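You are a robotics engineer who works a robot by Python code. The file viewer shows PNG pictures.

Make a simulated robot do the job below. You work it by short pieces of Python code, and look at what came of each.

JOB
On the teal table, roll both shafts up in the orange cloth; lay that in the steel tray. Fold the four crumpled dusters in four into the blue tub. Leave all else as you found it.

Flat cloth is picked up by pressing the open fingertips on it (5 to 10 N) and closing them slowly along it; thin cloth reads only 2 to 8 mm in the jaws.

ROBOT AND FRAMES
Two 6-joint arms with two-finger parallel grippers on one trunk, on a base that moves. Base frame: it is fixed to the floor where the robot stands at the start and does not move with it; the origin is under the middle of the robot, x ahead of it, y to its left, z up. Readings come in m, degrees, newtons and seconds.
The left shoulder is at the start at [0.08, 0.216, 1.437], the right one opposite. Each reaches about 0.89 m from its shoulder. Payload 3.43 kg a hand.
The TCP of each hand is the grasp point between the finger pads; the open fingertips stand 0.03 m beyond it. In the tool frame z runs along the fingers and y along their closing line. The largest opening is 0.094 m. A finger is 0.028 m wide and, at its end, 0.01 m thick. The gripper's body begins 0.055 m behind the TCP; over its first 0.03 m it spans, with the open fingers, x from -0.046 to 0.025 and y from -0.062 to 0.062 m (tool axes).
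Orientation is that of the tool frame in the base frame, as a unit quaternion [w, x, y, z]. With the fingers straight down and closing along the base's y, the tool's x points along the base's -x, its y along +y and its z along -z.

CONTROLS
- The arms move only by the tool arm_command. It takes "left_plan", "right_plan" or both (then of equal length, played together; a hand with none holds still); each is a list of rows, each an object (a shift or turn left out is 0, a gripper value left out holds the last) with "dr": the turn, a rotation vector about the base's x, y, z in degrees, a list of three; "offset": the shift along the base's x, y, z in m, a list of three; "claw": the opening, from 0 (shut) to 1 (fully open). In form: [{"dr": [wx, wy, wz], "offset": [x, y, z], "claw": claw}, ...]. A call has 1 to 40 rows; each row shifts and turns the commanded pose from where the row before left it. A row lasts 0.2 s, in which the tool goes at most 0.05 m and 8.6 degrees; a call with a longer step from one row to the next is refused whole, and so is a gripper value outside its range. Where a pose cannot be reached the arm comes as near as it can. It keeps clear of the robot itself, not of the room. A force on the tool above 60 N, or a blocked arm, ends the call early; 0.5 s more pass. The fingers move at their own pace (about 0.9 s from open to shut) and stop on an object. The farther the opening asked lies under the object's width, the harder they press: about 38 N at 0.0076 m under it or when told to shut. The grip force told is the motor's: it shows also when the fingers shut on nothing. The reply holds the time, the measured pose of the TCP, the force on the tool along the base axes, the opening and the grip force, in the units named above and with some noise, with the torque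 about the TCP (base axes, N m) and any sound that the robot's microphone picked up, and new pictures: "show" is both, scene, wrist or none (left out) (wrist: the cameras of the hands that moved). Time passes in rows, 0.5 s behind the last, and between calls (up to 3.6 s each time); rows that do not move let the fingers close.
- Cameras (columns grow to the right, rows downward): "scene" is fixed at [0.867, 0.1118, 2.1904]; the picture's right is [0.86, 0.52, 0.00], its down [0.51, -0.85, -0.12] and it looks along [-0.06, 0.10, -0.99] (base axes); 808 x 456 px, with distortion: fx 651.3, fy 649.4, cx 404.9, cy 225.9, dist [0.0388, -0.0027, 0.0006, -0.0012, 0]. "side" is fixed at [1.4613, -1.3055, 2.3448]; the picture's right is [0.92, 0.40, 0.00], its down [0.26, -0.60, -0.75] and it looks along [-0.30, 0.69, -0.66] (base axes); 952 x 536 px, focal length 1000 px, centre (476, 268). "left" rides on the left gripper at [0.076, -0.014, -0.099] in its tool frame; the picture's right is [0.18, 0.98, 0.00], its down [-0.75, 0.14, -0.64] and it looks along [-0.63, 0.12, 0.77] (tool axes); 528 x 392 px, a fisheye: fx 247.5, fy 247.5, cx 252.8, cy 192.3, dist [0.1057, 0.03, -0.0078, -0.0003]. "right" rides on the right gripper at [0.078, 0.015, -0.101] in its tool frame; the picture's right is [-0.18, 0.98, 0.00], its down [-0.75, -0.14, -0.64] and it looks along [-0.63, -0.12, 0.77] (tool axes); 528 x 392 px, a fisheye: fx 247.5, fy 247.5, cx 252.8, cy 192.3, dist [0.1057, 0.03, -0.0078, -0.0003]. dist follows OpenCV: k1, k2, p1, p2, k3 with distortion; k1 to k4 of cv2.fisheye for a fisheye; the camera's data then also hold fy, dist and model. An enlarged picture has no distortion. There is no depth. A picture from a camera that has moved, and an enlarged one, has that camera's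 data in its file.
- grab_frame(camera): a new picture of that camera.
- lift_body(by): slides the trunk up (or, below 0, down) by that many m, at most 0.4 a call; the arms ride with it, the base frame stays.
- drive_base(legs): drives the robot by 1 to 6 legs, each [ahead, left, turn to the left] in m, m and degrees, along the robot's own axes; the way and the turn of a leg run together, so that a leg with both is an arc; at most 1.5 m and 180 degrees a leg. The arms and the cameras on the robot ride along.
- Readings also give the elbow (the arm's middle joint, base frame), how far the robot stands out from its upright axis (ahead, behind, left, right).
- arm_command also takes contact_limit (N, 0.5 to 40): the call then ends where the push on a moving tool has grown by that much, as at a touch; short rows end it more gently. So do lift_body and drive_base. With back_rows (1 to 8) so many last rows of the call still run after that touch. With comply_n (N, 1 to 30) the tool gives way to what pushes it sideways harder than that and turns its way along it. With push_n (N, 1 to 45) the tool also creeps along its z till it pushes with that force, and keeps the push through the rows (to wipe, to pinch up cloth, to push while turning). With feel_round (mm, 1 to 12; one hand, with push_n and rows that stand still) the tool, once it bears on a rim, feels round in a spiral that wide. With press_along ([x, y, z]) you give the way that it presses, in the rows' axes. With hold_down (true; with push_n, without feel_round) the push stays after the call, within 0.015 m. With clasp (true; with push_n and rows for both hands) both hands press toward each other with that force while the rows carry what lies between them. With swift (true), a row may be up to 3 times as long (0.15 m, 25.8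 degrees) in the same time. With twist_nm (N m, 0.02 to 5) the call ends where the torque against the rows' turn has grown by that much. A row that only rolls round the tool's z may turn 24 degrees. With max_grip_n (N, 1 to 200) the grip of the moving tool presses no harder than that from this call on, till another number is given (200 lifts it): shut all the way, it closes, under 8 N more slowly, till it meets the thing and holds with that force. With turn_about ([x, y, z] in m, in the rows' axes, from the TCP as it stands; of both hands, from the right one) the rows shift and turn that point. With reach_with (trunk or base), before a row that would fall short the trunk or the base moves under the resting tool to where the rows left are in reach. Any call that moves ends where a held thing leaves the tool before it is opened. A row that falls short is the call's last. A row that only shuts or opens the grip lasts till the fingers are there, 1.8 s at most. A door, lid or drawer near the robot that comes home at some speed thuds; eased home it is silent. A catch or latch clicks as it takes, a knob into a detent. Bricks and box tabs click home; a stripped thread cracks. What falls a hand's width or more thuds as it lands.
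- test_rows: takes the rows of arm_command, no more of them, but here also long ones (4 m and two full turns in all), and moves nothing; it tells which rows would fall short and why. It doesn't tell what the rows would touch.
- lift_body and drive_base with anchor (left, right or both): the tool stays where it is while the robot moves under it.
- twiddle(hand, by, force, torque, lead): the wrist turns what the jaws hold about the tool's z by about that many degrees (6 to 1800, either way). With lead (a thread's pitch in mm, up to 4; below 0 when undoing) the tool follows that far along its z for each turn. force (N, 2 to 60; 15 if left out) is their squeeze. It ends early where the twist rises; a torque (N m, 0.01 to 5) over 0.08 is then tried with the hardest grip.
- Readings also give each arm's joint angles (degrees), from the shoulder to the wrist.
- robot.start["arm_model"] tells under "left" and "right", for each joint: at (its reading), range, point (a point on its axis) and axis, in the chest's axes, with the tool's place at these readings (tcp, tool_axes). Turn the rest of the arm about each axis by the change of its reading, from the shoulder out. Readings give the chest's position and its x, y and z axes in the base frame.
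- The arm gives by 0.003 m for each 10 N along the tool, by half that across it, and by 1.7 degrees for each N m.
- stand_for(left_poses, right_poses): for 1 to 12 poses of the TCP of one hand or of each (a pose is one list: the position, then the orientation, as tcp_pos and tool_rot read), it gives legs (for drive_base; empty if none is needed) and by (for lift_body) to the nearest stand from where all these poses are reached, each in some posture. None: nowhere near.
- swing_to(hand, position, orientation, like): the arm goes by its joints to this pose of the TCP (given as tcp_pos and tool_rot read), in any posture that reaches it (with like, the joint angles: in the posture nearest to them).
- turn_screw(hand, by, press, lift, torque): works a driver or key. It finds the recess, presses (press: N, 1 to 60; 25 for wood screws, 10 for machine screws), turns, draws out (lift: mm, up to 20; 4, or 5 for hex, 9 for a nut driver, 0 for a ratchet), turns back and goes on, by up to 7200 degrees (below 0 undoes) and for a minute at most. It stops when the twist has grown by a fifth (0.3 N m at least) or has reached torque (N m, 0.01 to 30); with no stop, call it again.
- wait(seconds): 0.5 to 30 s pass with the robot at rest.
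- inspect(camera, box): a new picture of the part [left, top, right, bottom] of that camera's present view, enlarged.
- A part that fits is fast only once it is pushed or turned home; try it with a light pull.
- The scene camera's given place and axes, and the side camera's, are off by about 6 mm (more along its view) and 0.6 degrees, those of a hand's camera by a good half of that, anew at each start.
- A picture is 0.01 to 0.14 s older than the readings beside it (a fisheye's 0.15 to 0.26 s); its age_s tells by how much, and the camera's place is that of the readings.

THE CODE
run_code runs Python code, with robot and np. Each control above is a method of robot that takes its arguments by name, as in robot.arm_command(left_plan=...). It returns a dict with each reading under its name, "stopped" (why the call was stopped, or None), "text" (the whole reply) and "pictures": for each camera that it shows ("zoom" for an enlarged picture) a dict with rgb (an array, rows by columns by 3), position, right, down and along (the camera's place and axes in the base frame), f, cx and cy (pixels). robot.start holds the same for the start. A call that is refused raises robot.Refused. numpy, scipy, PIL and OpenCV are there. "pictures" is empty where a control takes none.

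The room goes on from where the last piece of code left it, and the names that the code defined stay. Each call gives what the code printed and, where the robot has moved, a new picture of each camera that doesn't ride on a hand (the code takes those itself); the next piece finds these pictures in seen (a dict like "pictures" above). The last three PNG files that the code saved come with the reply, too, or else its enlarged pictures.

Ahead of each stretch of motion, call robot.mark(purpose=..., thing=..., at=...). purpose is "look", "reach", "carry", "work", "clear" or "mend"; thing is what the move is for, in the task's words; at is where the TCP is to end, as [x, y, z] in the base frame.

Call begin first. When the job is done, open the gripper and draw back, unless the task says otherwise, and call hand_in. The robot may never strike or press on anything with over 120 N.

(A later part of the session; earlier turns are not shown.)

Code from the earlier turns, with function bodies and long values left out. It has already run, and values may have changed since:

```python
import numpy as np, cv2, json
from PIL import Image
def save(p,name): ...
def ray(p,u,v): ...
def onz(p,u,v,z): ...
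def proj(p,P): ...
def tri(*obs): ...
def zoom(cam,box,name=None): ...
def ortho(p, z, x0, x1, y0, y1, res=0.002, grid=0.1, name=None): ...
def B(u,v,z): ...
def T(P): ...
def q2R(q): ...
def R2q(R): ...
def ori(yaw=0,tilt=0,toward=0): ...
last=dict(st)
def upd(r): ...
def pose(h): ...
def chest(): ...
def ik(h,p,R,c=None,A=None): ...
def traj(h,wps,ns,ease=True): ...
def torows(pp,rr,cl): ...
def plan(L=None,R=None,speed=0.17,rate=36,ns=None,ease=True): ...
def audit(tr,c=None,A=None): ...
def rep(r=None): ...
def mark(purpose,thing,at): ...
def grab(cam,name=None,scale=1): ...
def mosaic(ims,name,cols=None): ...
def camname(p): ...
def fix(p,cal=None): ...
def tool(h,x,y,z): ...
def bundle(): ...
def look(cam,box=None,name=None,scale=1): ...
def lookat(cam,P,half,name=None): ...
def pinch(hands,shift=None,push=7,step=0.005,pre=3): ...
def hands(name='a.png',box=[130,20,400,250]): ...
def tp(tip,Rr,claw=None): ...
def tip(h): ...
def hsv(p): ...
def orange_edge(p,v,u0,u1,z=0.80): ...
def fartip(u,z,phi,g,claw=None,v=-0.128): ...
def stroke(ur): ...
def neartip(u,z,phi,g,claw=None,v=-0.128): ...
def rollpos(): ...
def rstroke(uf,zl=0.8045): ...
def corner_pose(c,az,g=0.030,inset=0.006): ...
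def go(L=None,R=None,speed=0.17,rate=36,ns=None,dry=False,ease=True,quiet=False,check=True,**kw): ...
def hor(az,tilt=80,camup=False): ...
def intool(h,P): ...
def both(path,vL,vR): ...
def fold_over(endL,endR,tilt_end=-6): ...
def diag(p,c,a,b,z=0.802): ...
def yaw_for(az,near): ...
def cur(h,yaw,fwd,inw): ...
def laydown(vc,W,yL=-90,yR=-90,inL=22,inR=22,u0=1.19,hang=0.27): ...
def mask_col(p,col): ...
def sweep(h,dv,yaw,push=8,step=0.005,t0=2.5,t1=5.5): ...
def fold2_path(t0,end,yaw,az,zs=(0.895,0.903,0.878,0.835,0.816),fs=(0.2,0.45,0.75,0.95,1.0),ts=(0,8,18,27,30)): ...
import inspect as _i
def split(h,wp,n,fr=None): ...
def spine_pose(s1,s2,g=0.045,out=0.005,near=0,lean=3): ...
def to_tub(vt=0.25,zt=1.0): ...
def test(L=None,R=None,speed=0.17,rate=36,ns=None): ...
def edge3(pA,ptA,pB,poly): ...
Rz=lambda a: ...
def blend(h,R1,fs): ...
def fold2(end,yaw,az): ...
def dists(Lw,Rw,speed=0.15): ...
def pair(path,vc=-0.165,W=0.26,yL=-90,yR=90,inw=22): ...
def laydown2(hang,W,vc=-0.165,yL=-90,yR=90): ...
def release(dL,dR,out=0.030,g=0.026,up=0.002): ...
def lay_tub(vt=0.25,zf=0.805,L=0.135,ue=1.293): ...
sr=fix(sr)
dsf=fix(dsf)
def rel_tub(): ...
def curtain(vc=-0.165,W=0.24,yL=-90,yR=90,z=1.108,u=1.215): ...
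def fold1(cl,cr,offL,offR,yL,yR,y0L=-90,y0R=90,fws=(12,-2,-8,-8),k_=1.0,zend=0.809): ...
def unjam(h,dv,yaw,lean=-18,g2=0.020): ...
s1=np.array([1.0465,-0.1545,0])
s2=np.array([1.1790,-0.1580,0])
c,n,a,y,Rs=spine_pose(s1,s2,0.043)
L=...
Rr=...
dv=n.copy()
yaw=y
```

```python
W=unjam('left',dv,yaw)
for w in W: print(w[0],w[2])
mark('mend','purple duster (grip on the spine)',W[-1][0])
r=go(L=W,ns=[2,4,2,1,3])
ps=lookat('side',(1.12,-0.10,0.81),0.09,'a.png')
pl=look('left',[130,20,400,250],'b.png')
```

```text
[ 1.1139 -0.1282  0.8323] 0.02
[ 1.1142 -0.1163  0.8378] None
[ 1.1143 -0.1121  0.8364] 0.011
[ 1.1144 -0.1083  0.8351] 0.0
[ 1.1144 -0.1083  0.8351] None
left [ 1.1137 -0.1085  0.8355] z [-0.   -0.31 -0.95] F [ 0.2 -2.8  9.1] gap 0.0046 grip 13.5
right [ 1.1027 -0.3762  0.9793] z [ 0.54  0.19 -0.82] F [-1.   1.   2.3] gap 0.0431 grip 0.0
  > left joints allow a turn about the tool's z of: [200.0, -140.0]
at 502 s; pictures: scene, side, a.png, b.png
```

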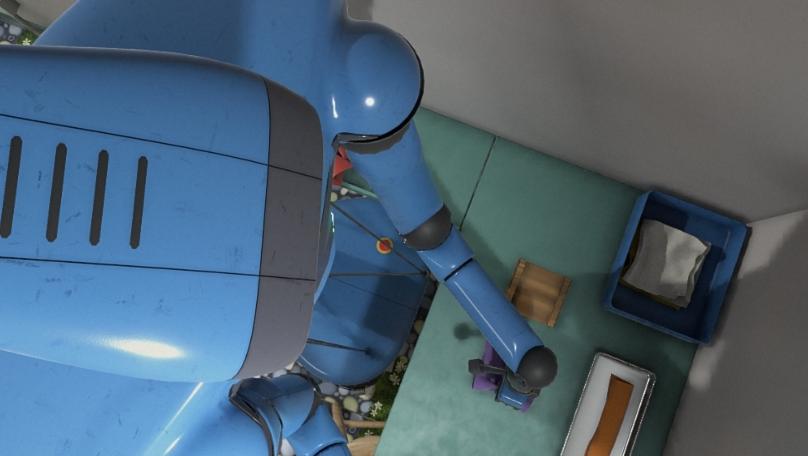

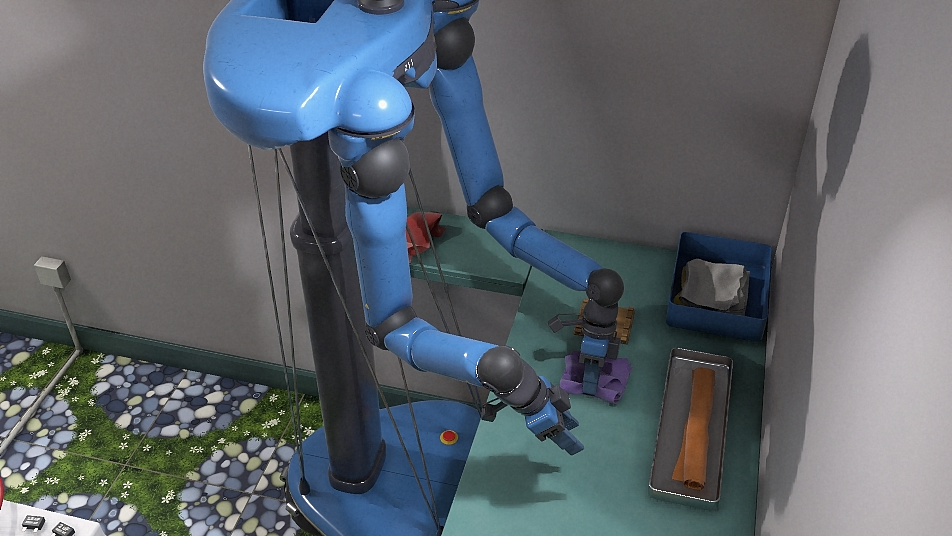

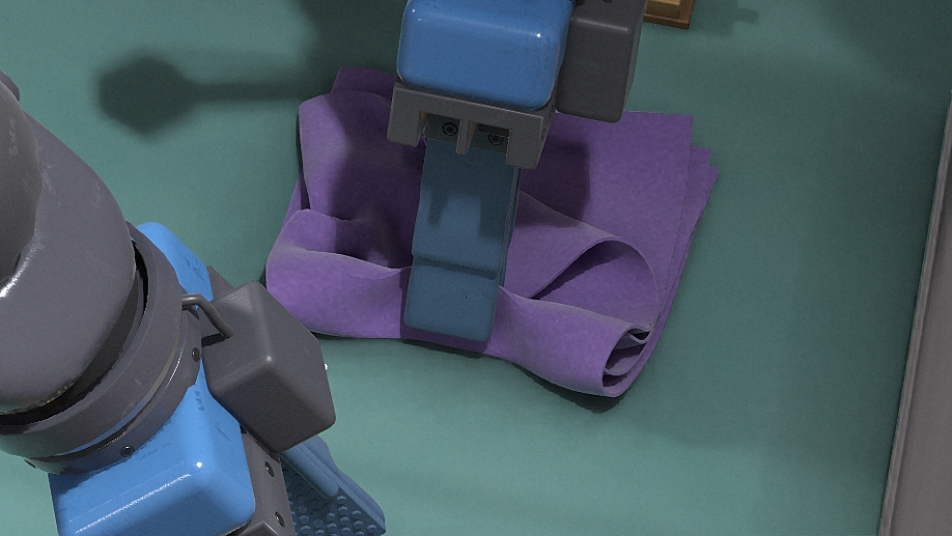

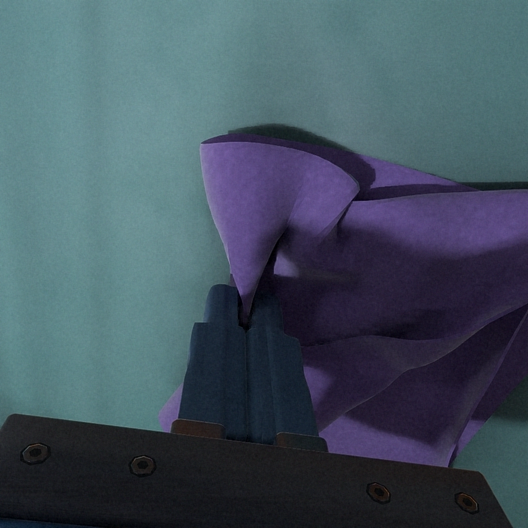

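```python
t0=tip('left'); print(t0,last['left_finger_gap'])
W=[tp((t0[0]+0.003,t0[1]+0.025,0.865),ori(-3,0,88)),tp((t0[0]+0.02,t0[1]+0.07,0.95),ori(-18,15,28)),tp((1.19,0.02,1.01),ori(-48,25,6))]
mark('carry','purple duster (folded)',W[-1][0])
r=go(L=W,speed=0.13)
ps=lookat('side',(1.19,0.02,0.95),0.12,'a.png')
pl=look('left',[130,20,400,250]); pr=lookat('right',(1.19,0.02,0.95),0.12); mosaic([pl,pr],'b.png')
```

```text
[ 1.1136 -0.1179  0.807 ] 0.0046
left [1.1775 0.0212 1.0336] z [ 0.42  0.06 -0.9 ] F [ 0.7 -1.1  0.1] gap 0.0035 grip 9.7
right [ 1.1034 -0.3756  0.9793] z [ 0.54  0.19 -0.82] F [-1.1  1.   3.3] gap 0.0431 grip 0.1
  > left joints allow a turn about the tool's z of: [140.0, -200.0]
b.png tile 528 528
at 505 s; pictures: scene, side, a.png, b.png
```

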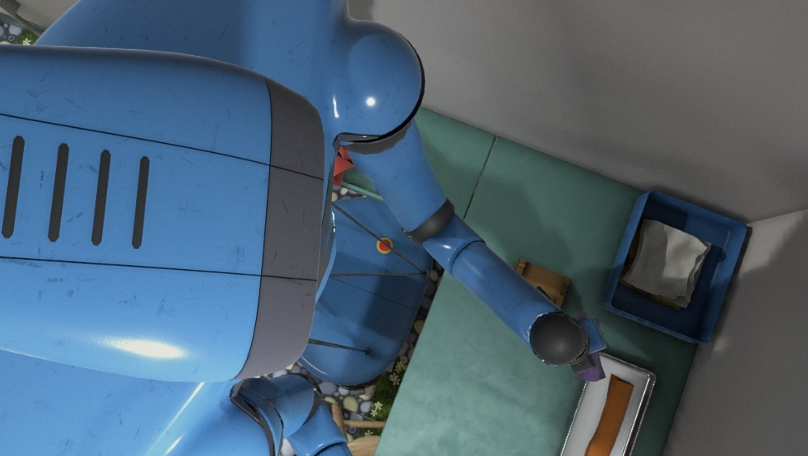

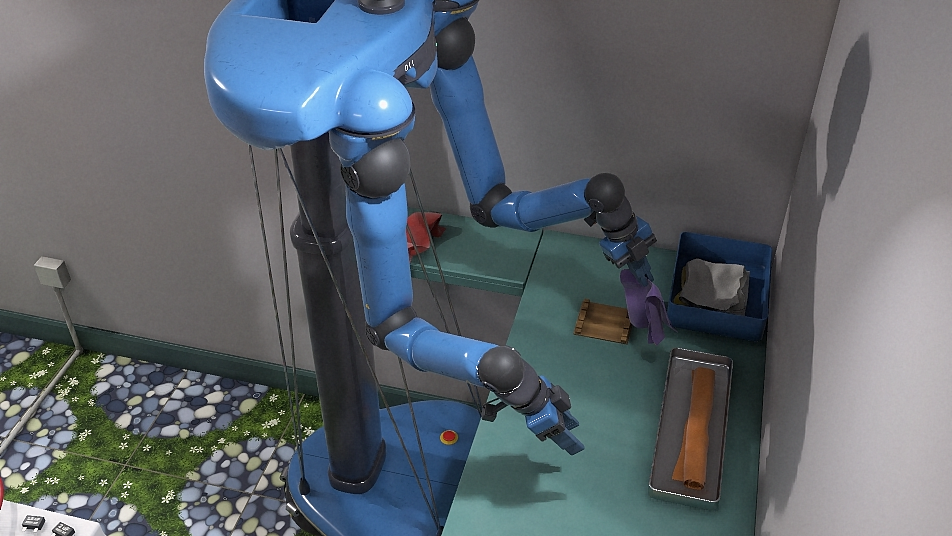

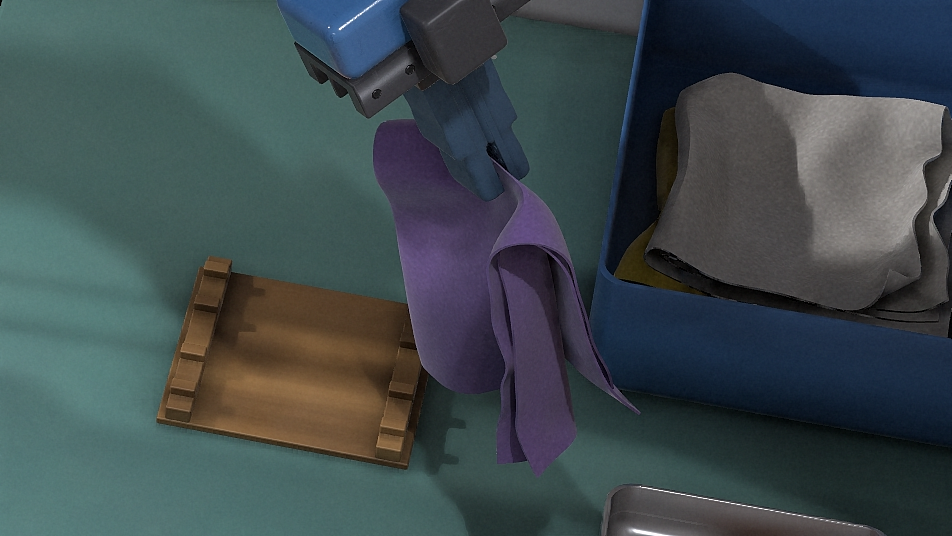

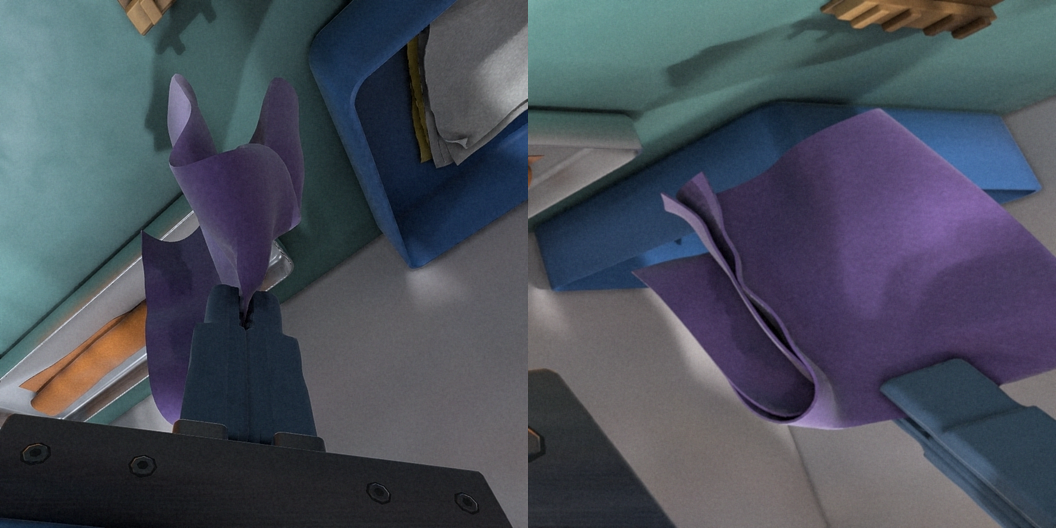

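```python
pc=lookat('scene',(1.34,0.25,0.82),0.14,'c.png')
W=[tp((1.25,0.10,1.03),ori(-66,28,2)),tp((1.33,0.20,1.035),ori(-82,31,0)),tp((1.39,0.252,1.015),ori(-90,33,0))]
mark('carry','purple duster (folded)',W[-1][0])
r=go(L=W,speed=0.13)
ps=lookat('side',(1.36,0.25,0.92),0.15,'a.png')
pl=look('left',[100,0,430,280],'b.png')
```

```text
left [1.3732 0.252  1.0405] z [ 0.54 -0.   -0.84] F [-0.2 -0.5  1.8] gap 0.0035 grip 8.7
right [ 1.1033 -0.3758  0.9792] z [ 0.54  0.19 -0.82] F [-1.6  1.3  3.3] gap 0.0431 grip 0.0
  > left joints allow a turn about the tool's z of: [70.0, -270.0]
at 509 s; pictures: scene, side, c.png, a.png, b.png
```

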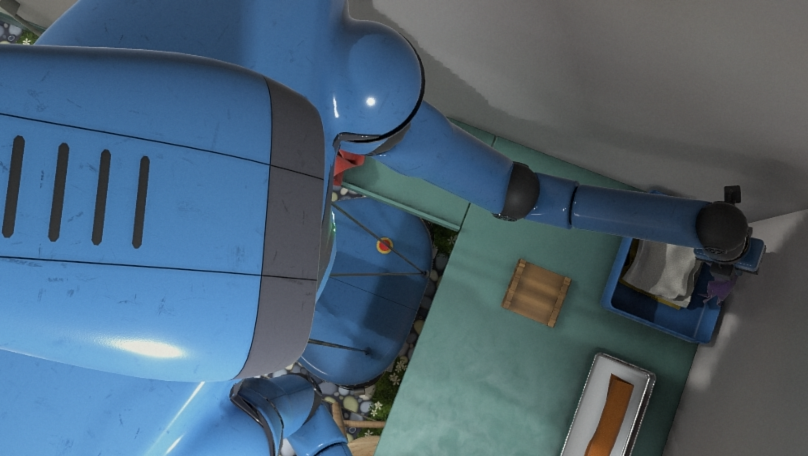

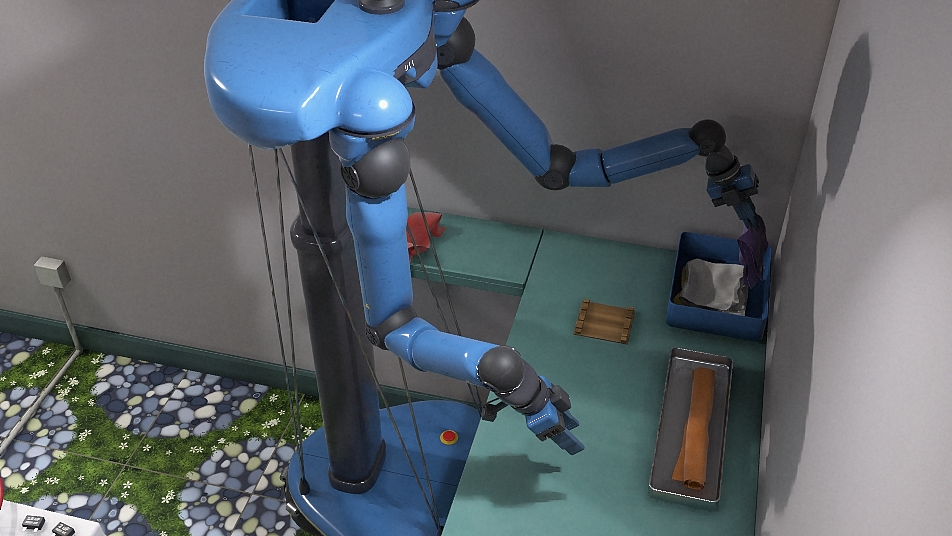

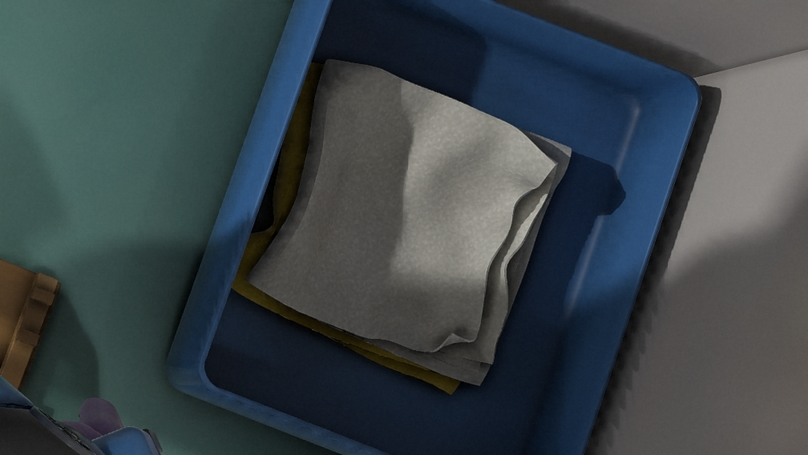

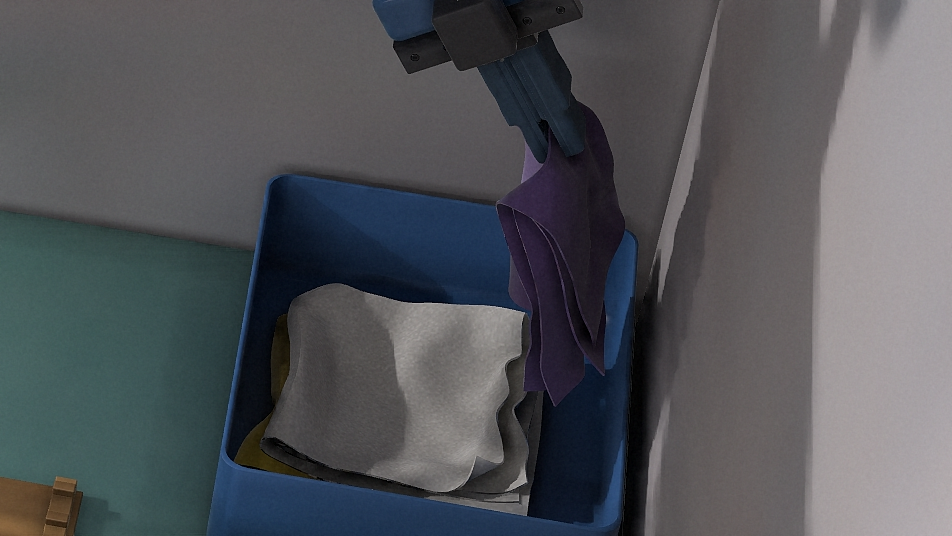

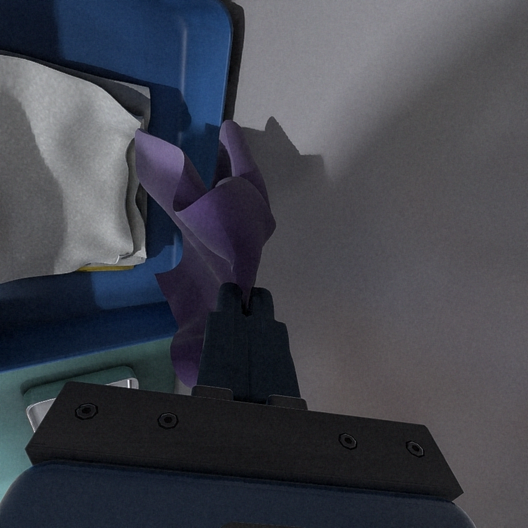

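```python
for q in [(328,60),(250,284),(572,150),(482,385),(556,165),(475,340)]: print(q,onz(pc,*q,0.818))
print('grey corners tri', tri((pc,328,60),(ps,293,300)), tri((pc,250,284),(ps,264,437)), tri((pc,556,165),(ps,526,313)))
print('hem near', tri((ps,526,390),(pl,156,275)))
for q in [(526,390),(557,406),(604,376),(594,343)]:
    o,d=ray(ps,*q); print(q,[ (o+d*(v-o[1])/d[1]) for v in (0.18,0.20)])
for q in [(136,130),(226,122),(156,275)]:
    print(q,[onz(pl,*q,z) for z in (0.89,0.905)])
```

```text
(328, 60) [1.2666 0.3258 0.818 ]
(250, 284) [1.2672 0.1882 0.818 ]
(572, 150) [1.4127 0.3275 0.818 ]
(482, 385) [1.4075 0.1824 0.818 ]
(556, 165) [1.407 0.316 0.818]
(475, 340) [1.3958 0.2049 0.818 ]
grey corners tri (array([1.2673, 0.3264, 0.8159]), np.float64(0.00014238956594923998)) (array([1.263 , 0.1859, 0.8327]), np.float64(6.894405255299969e-06)) (array([1.3948, 0.3083, 0.849 ]), np.float64(0.00013002565225499042))
hem near (array([1.3956, 0.204 , 0.8819]), np.float64(0.0009132203225737707))
(526, 390) [array([1.3925, 0.18  , 0.9019]), array([1.3944, 0.2   , 0.8849])]
(557, 406) [array([1.41  , 0.18  , 0.8944]), array([1.412 , 0.2   , 0.8774])]
(604, 376) [array([1.4297, 0.18  , 0.9202]), array([1.4319, 0.2   , 0.9034])]
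(594, 343) [array([1.4206, 0.18  , 0.9413]), array([1.4228, 0.2   , 0.9248])]
(136, 130) [array([1.3792, 0.3072, 0.89  ]), array([1.3742, 0.3089, 0.905 ])]
(226, 122) [array([1.4423, 0.3197, 0.89  ]), array([1.4332, 0.3207, 0.905 ])]
(156, 275) [array([1.3934, 0.2085, 0.89  ]), array([1.3875, 0.2166, 0.905 ])]
at 509 s; pictures: none, as the robot has not moved
```

```python
P=[(1.396,0.985,33),(1.408,0.957,33),(1.386,0.932,30),(1.346,0.896,22),(1.309,0.860,13),(1.291,0.841,8)]
W=[tp((u,0.251,z),ori(-90,t,0)) for u,z,t in P]
mark('carry','purple duster into the blue tub',W[-1][0])
r=go(L=W,speed=[0.08,0.08,0.12,0.13,0.12,0.08])
ps=lookat('side',(1.34,0.25,0.85),0.12,'a.png')
pl=look('left',[100,0,430,280],'b.png')
```

```text
left [1.2869 0.2506 0.8704] z [ 0.14  0.   -0.99] F [ 2.2 -0.2  1. ] gap 0.0035 grip 8.9
right [ 1.1035 -0.3758  0.9792] z [ 0.54  0.19 -0.82] F [-1.6  1.3  3.2] gap 0.0431 grip 0.0
  > left joints allow a turn about the tool's z of: [70.0, -270.0]
at 512 s; pictures: scene, side, a.png, b.png
```

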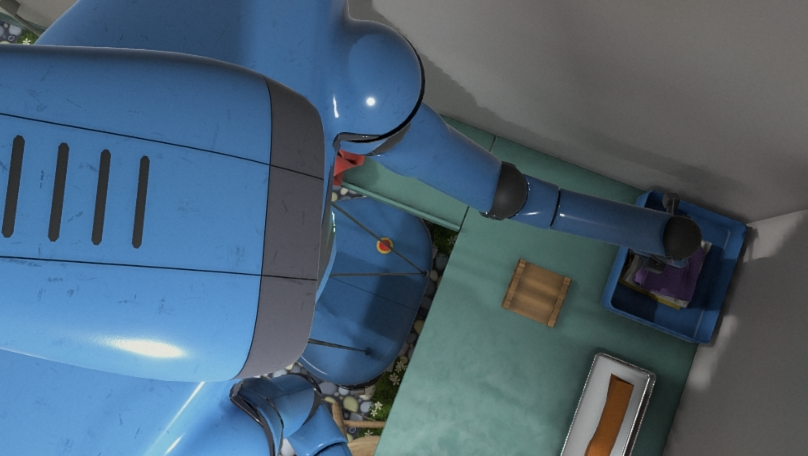

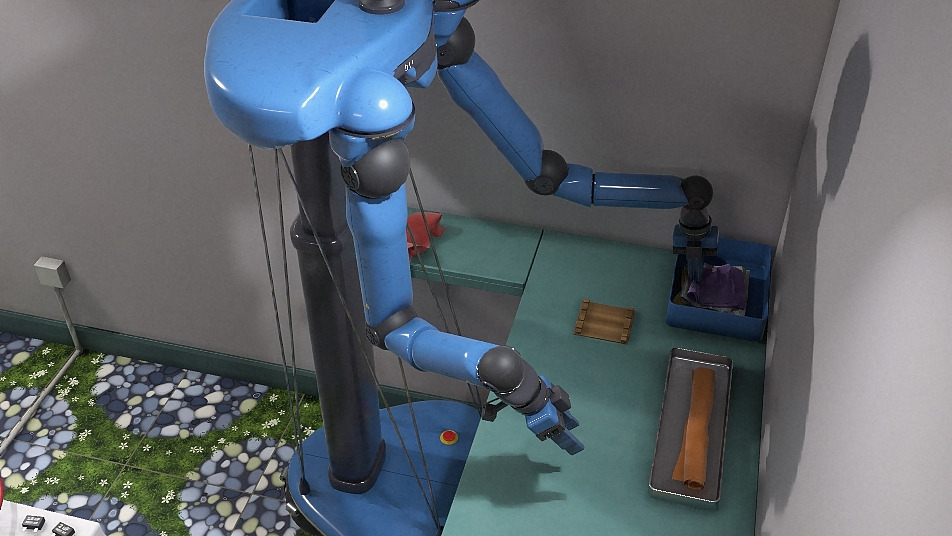

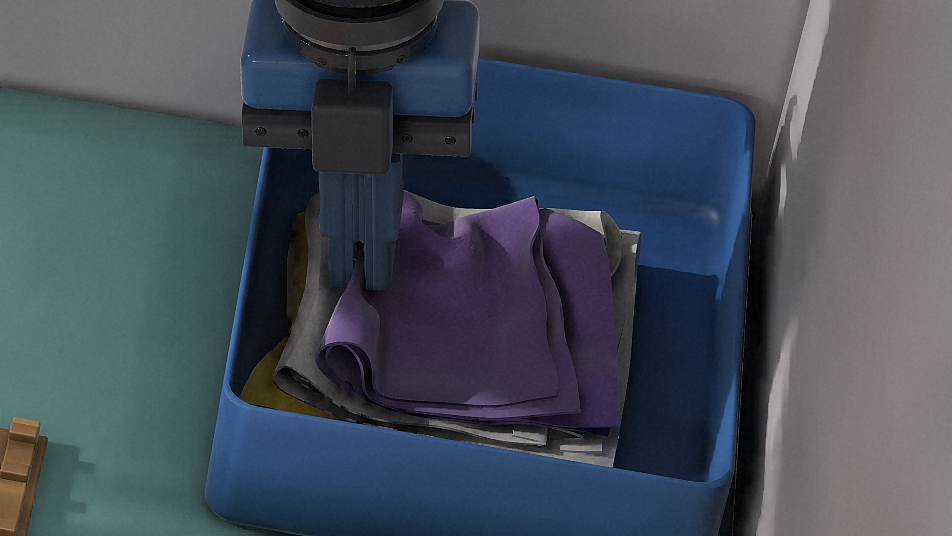

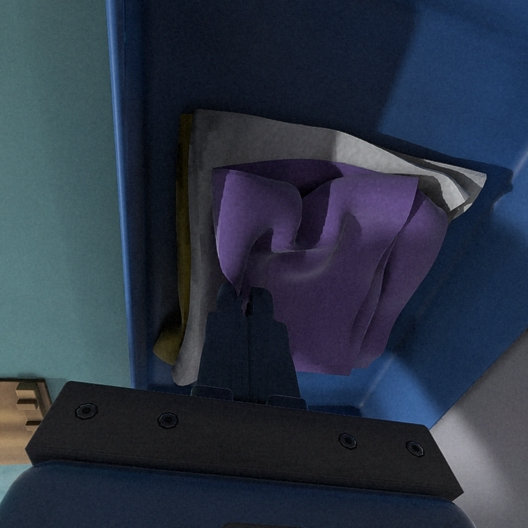

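```python
t0=tip('left'); Rr=ori(-90,6,0)
W=[tp(t0+np.array([0.003,0,0]),Rr,0.022),tp(t0+np.array([-0.002,0,0.02]),Rr),tp((t0[0]-0.003,t0[1],0.885),Rr)]
mark('clear','purple duster',W[-1][0])
r=go(L=W,ns=[3,2,2])
ps=lookat('side',(1.34,0.25,0.85),0.10,'a.png')
pl=look('left',[100,0,430,280],'b.png')
```

```text
left [1.2852 0.25   0.9151] z [ 0.1  0.  -1. ] F [ 0.2 -1.4  0.5] gap 0.0216 grip 0.0
right [ 1.1034 -0.3758  0.9792] z [ 0.54  0.19 -0.82] F [-1.5  1.2  3.1] gap 0.0431 grip 0.1
  > left joints allow a turn about the tool's z of: [70.0, -270.0]
at 514 s; pictures: scene, side, a.png, b.png
```

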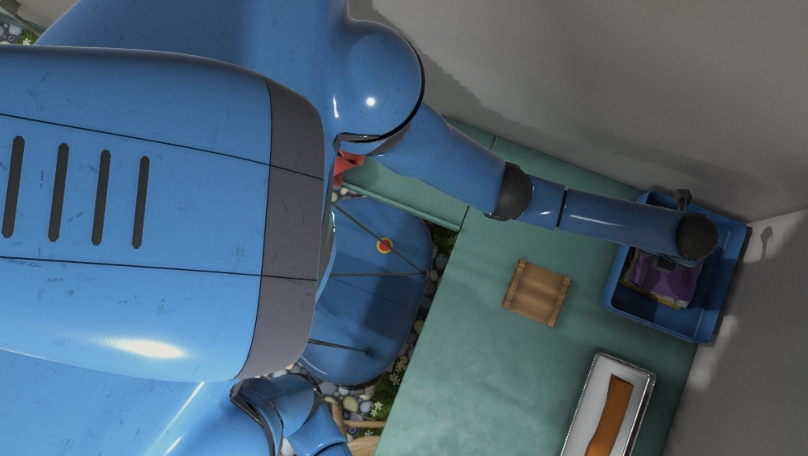

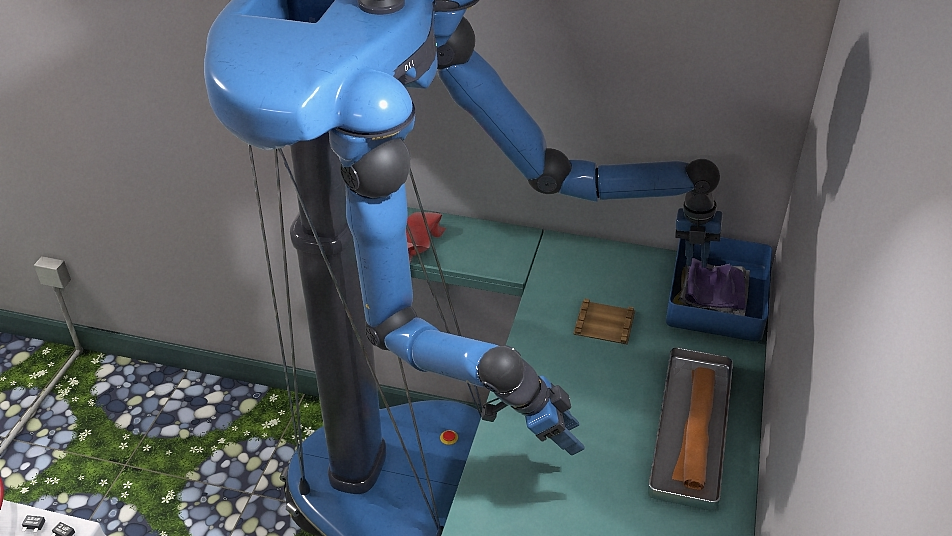

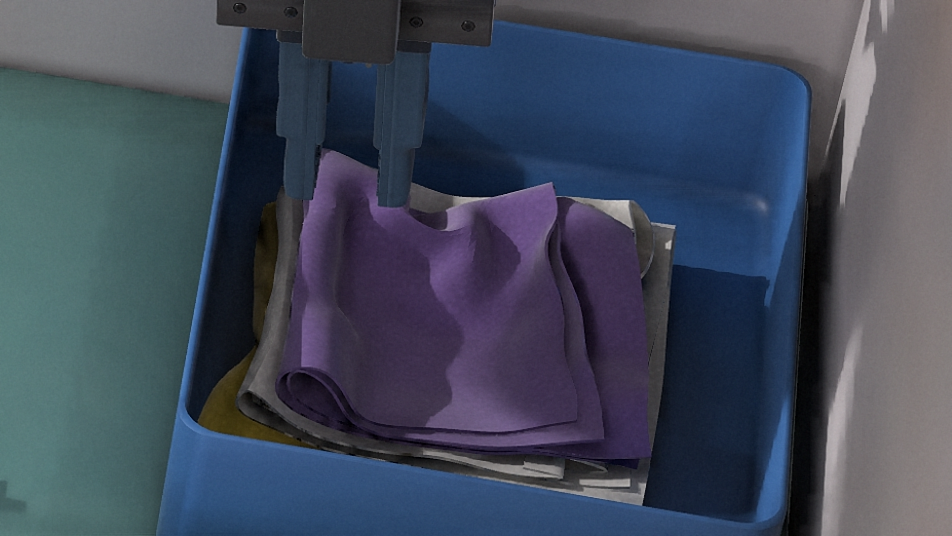

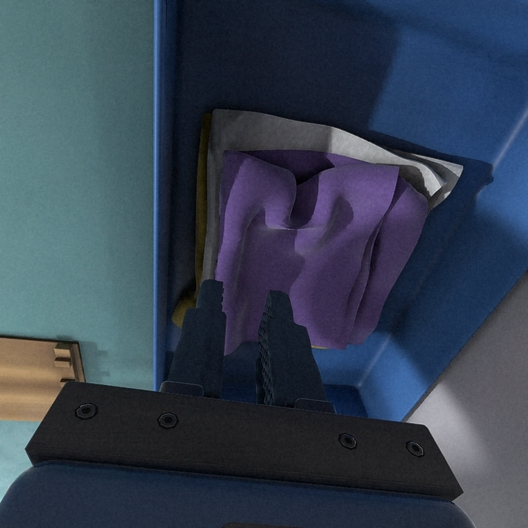

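```python
pl=look('left',[190,70,350,200],'b.png')
ps=lookat('side',(1.34,0.25,0.845),0.075,'a.png')
pc=lookat('scene',(1.34,0.25,0.845),0.09,'c.png')
```

```text
at 514 s; pictures: b.png, a.png, c.png
```

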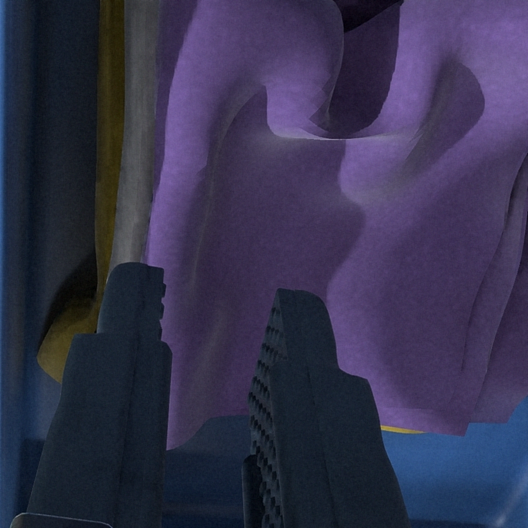

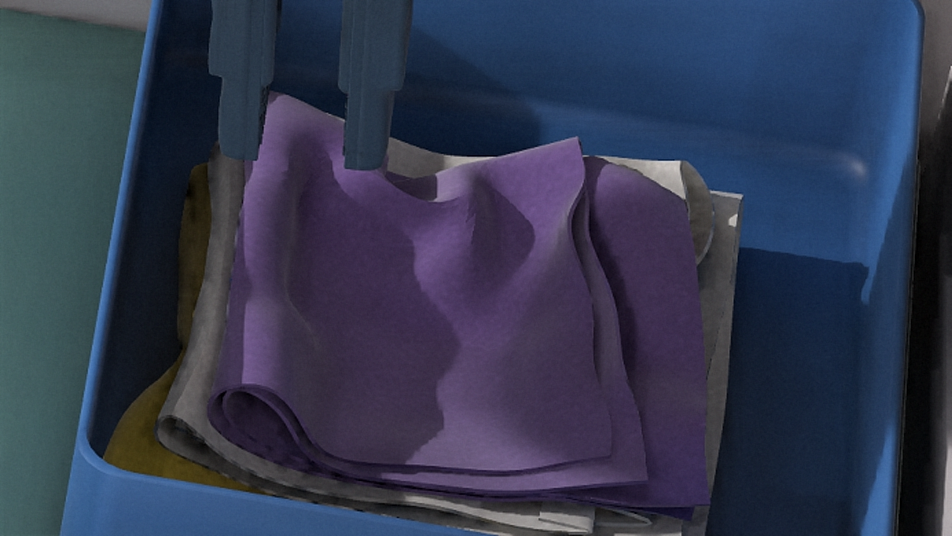

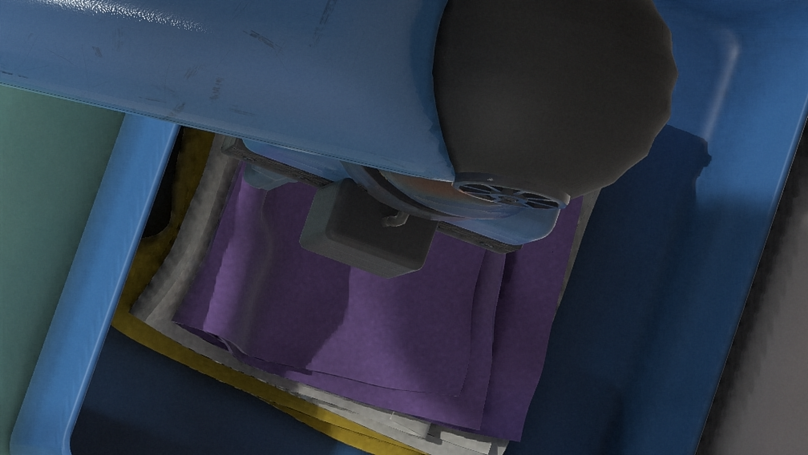

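```python
pl=look('left',[100,0,430,280])
print('top near',tri((ps,611,457),(pc,460,397)))
print('2nd near',tri((ps,648,481),(pc,481,430)))
print('bottom near',tri((ps,709,503),(pc,520,441)))
print('top far',tri((ps,578,138),(pl,399,166)))
print('spine far',tri((ps,272,92),(pl,240,157)))
print('kink',tri((ps,440,202),(pl,296,228)))
print('near edge mid',edge3 and [onz(pc,310,372,z) for z in (0.825,0.835)], [onz(ps,350,463,z) for z in (0.825,0.835)])
```

```text
top near (array([1.3817, 0.2017, 0.8289]), np.float64(0.00046779447230101617))
2nd near (array([1.3918, 0.1929, 0.8305]), np.float64(0.0005993997566004931))
bottom near (array([1.4088, 0.1953, 0.8242]), np.float64(0.0005519284753103961))
top far (array([1.3639, 0.3212, 0.8391]), np.float64(0.0009781317158329243))
spine far (array([1.2792, 0.3116, 0.8452]), np.float64(0.0009039049881437516))
kink (array([1.3241, 0.2824, 0.838 ]), np.float64(0.0040025112824149615))
near edge mid [array([1.3297, 0.1911, 0.825 ]), array([1.3263, 0.1895, 0.835 ])] [array([1.3136, 0.1856, 0.825 ]), array([1.3131, 0.1744, 0.835 ])]
at 514 s; pictures: 1077_zoom.png
```

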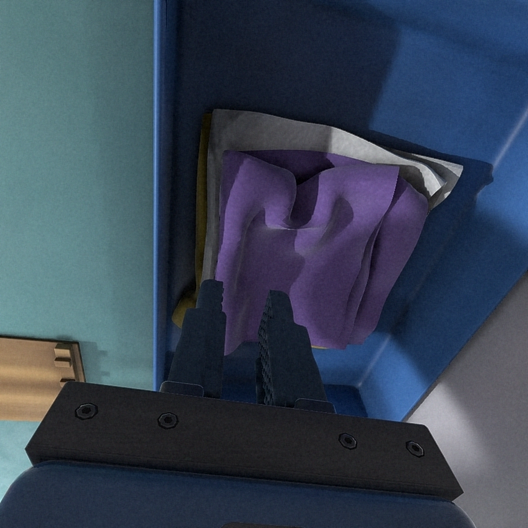

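```python
Rr=ori(-90,1,0)
W=[tp((1.320,0.259,0.868),ori(-90,3,0)),tp((1.332,0.263,0.838),Rr),tp((1.335,0.263,0.8225),Rr),tp((1.362,0.263,0.8225),Rr)]
mark('work','purple duster (smooth the top half)',W[-1][0])
r=go(L=W,speed=[0.12,0.1,0.05,0.04])
ps=lookat('side',(1.34,0.25,0.845),0.085,'a.png')
pl=look('left',[100,0,430,280],'b.png')
```

```text
left n 10 jmin [  7.  30.  19.   0. -94. -98.] jmax [  7.  53.  69.   1. -70. -97.] short 0.032 elbow zmin 1.104 vmax 0.225 wrist vmax 0.263 umax 1.358 zmin 1.057
[2 2 2 4]
Traceback (most recent call last):
  File "code211", line 5, in <module>
    r=go(L=W,speed=[0.12,0.1,0.05,0.04])
  File "code48", line 13, in go
    audit(tr); print(n_); raise RuntimeError('NOT MOVED: '+t+str(bad))
                          ^^^^^^^^^^^^^^^^^^^^^^^^^^^^^^^^^^^^^^^^^^^^
RuntimeError: NOT MOVED: left hand would fall short: row 5, 6, 7, 8, 9, 10 (row 5: the arm is stretched; short by 0.004 m and 0.0 degrees; the last pose is in reach with the trunk moved by -0.1 m; with reach_with the robot looks for a place from which the rows are in reach)[]
at 514 s; pictures: scene, side
```

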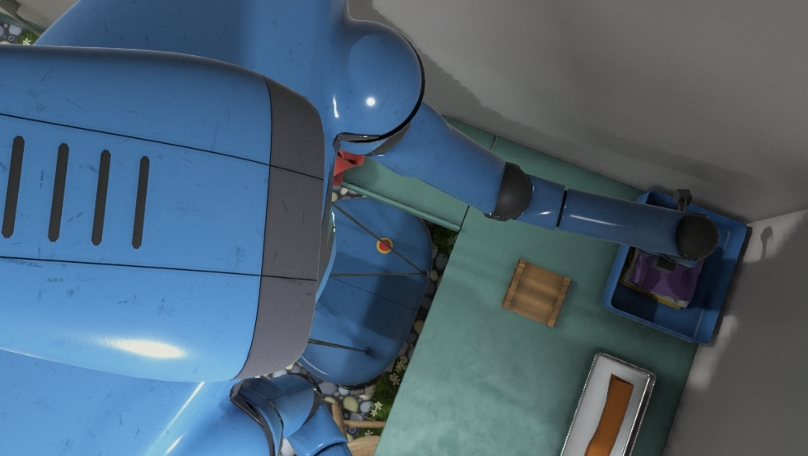

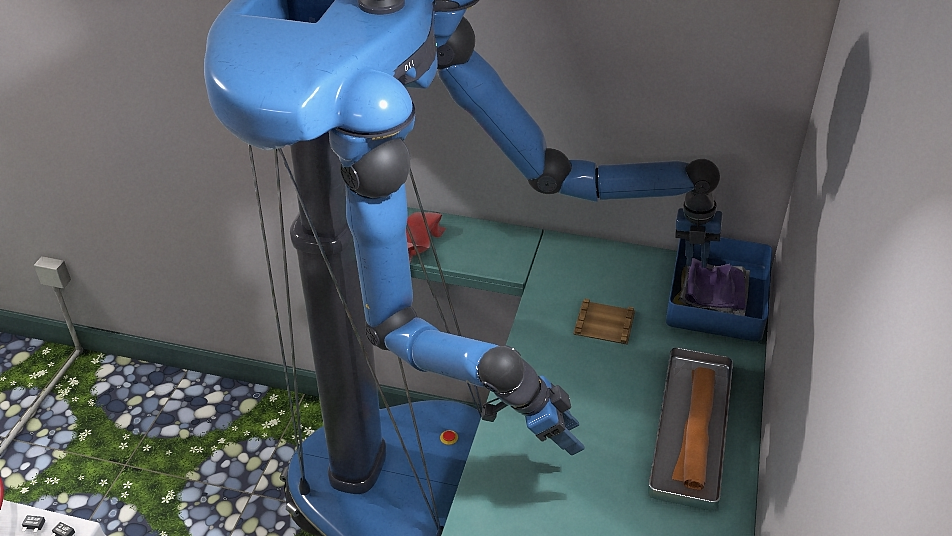

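```python
Rr=ori(-90,16,0); R2=ori(-90,18,0)
W=[tp((1.325,0.259,0.872),ori(-90,12,0),0.012),tp((1.345,0.263,0.842),Rr,0.005),tp((1.348,0.263,0.826),Rr),tp((1.376,0.263,0.8262),R2)]
test(W,None,[0.12,0.1,0.05,0.04])
mark('work','purple duster (smooth the top half)',W[-1][0])
r=go(L=W,speed=[0.12,0.1,0.05,0.04])
ps=lookat('side',(1.34,0.25,0.845),0.085,'a.png')
pl=look('left',[100,0,430,280],'b.png')
```

```text
[2 2 2 4] 10 every row is in reach
left jmin [  7.  30.  34.   1. -94. -99.] jmax [  8.  43.  69.   3. -59. -97.] jend [  8.  43.  34.   3. -59. -99.] elbow vmax 0.222 zmin 1.104 wrist vmax 0.263 cam vmax 0.339 zmin 0.945
left [1.3671 0.2636 0.8548] z [ 0.3   0.   -0.95] F [-0.1 -0.6 -1.3] gap 0.0051 grip 0.1
right [ 1.1035 -0.3759  0.9791] z [ 0.54  0.19 -0.82] F [-1.6  1.3  3.2] gap 0.0431 grip 0.1
  > left joints allow a turn about the tool's z of: [70.0, -270.0]
at 517 s; pictures: scene, side, a.png, b.png
```

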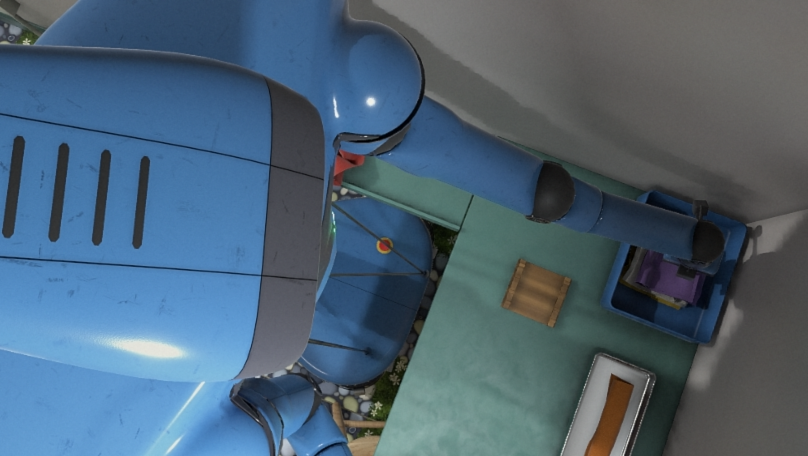

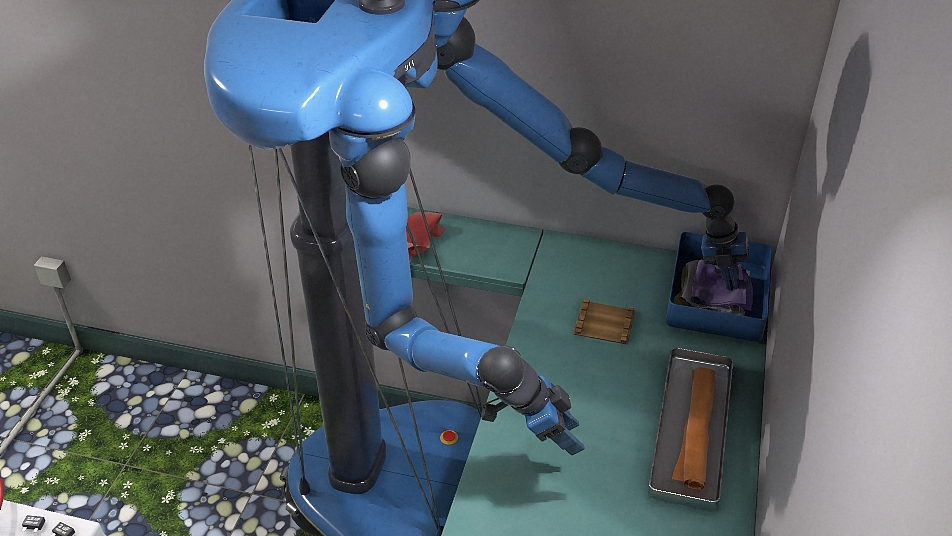

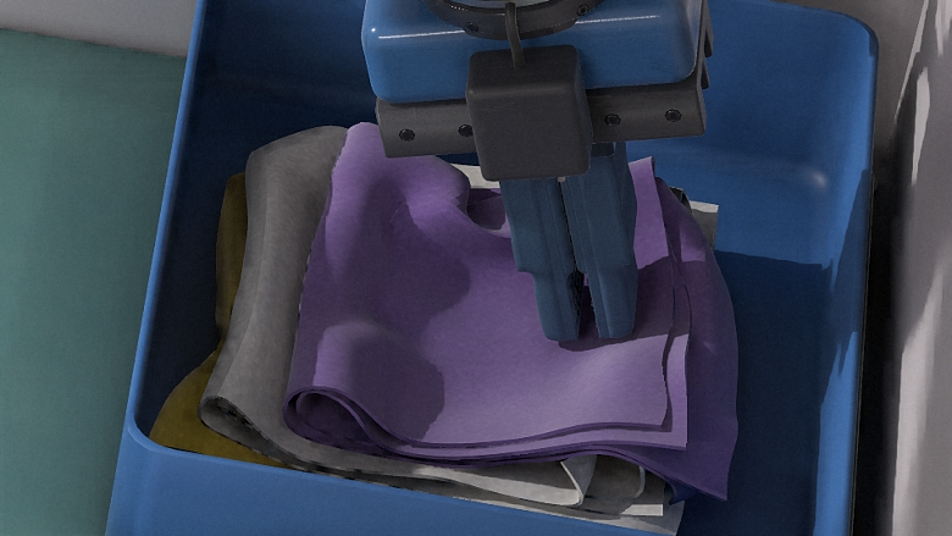

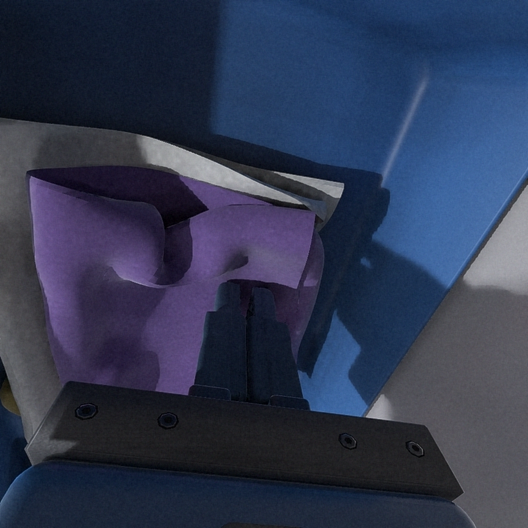

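```python
Image.fromarray(sr['rgb'].astype(np.uint8)).save('a.png'); Image.fromarray(dsf['rgb'].astype(np.uint8)).save('b.png')
psr=lookat('side',(0.63,0.25,0.82),0.10,'c.png')
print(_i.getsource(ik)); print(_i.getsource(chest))
print(last['text'][-1500:] if 'text' in last else last.keys())
```

```text
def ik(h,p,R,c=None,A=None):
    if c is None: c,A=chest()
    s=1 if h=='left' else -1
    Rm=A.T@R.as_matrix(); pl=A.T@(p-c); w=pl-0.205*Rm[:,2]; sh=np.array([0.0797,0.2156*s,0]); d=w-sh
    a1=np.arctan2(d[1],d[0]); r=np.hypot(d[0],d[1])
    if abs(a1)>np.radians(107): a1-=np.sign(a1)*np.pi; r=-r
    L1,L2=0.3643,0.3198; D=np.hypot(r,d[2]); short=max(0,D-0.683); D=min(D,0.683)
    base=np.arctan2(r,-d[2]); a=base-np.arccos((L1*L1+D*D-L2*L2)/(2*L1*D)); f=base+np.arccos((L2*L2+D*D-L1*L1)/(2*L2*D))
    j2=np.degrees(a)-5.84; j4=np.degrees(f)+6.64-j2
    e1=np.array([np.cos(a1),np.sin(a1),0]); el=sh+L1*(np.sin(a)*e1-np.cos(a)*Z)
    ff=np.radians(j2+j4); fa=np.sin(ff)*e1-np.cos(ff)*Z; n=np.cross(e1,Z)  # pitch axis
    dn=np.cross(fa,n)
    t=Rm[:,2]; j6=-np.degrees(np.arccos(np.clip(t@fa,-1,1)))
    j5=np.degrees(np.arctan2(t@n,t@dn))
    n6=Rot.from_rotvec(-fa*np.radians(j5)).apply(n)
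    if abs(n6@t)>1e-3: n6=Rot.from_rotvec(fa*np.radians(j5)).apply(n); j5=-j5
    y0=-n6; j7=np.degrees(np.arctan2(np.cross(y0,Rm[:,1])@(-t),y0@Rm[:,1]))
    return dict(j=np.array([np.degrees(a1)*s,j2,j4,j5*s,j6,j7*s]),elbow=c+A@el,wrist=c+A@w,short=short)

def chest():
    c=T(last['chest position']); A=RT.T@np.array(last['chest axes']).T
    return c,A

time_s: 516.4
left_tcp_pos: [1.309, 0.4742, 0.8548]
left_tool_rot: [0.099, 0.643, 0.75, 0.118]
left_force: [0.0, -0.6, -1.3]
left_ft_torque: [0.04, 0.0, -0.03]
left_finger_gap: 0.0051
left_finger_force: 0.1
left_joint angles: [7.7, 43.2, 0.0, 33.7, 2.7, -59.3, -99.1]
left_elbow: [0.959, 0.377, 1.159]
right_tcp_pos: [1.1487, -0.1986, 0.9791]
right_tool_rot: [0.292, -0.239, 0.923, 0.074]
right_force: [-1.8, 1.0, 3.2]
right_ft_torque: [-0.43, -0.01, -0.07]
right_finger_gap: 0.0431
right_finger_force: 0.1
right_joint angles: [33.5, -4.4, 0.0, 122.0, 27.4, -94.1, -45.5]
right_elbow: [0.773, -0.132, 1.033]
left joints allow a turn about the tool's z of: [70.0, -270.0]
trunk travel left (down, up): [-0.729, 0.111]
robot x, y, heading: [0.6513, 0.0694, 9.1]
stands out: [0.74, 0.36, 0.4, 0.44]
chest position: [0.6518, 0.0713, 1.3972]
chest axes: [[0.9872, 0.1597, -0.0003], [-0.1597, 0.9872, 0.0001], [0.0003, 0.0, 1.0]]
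at 517 s; pictures: a.png, b.png, c.png
```

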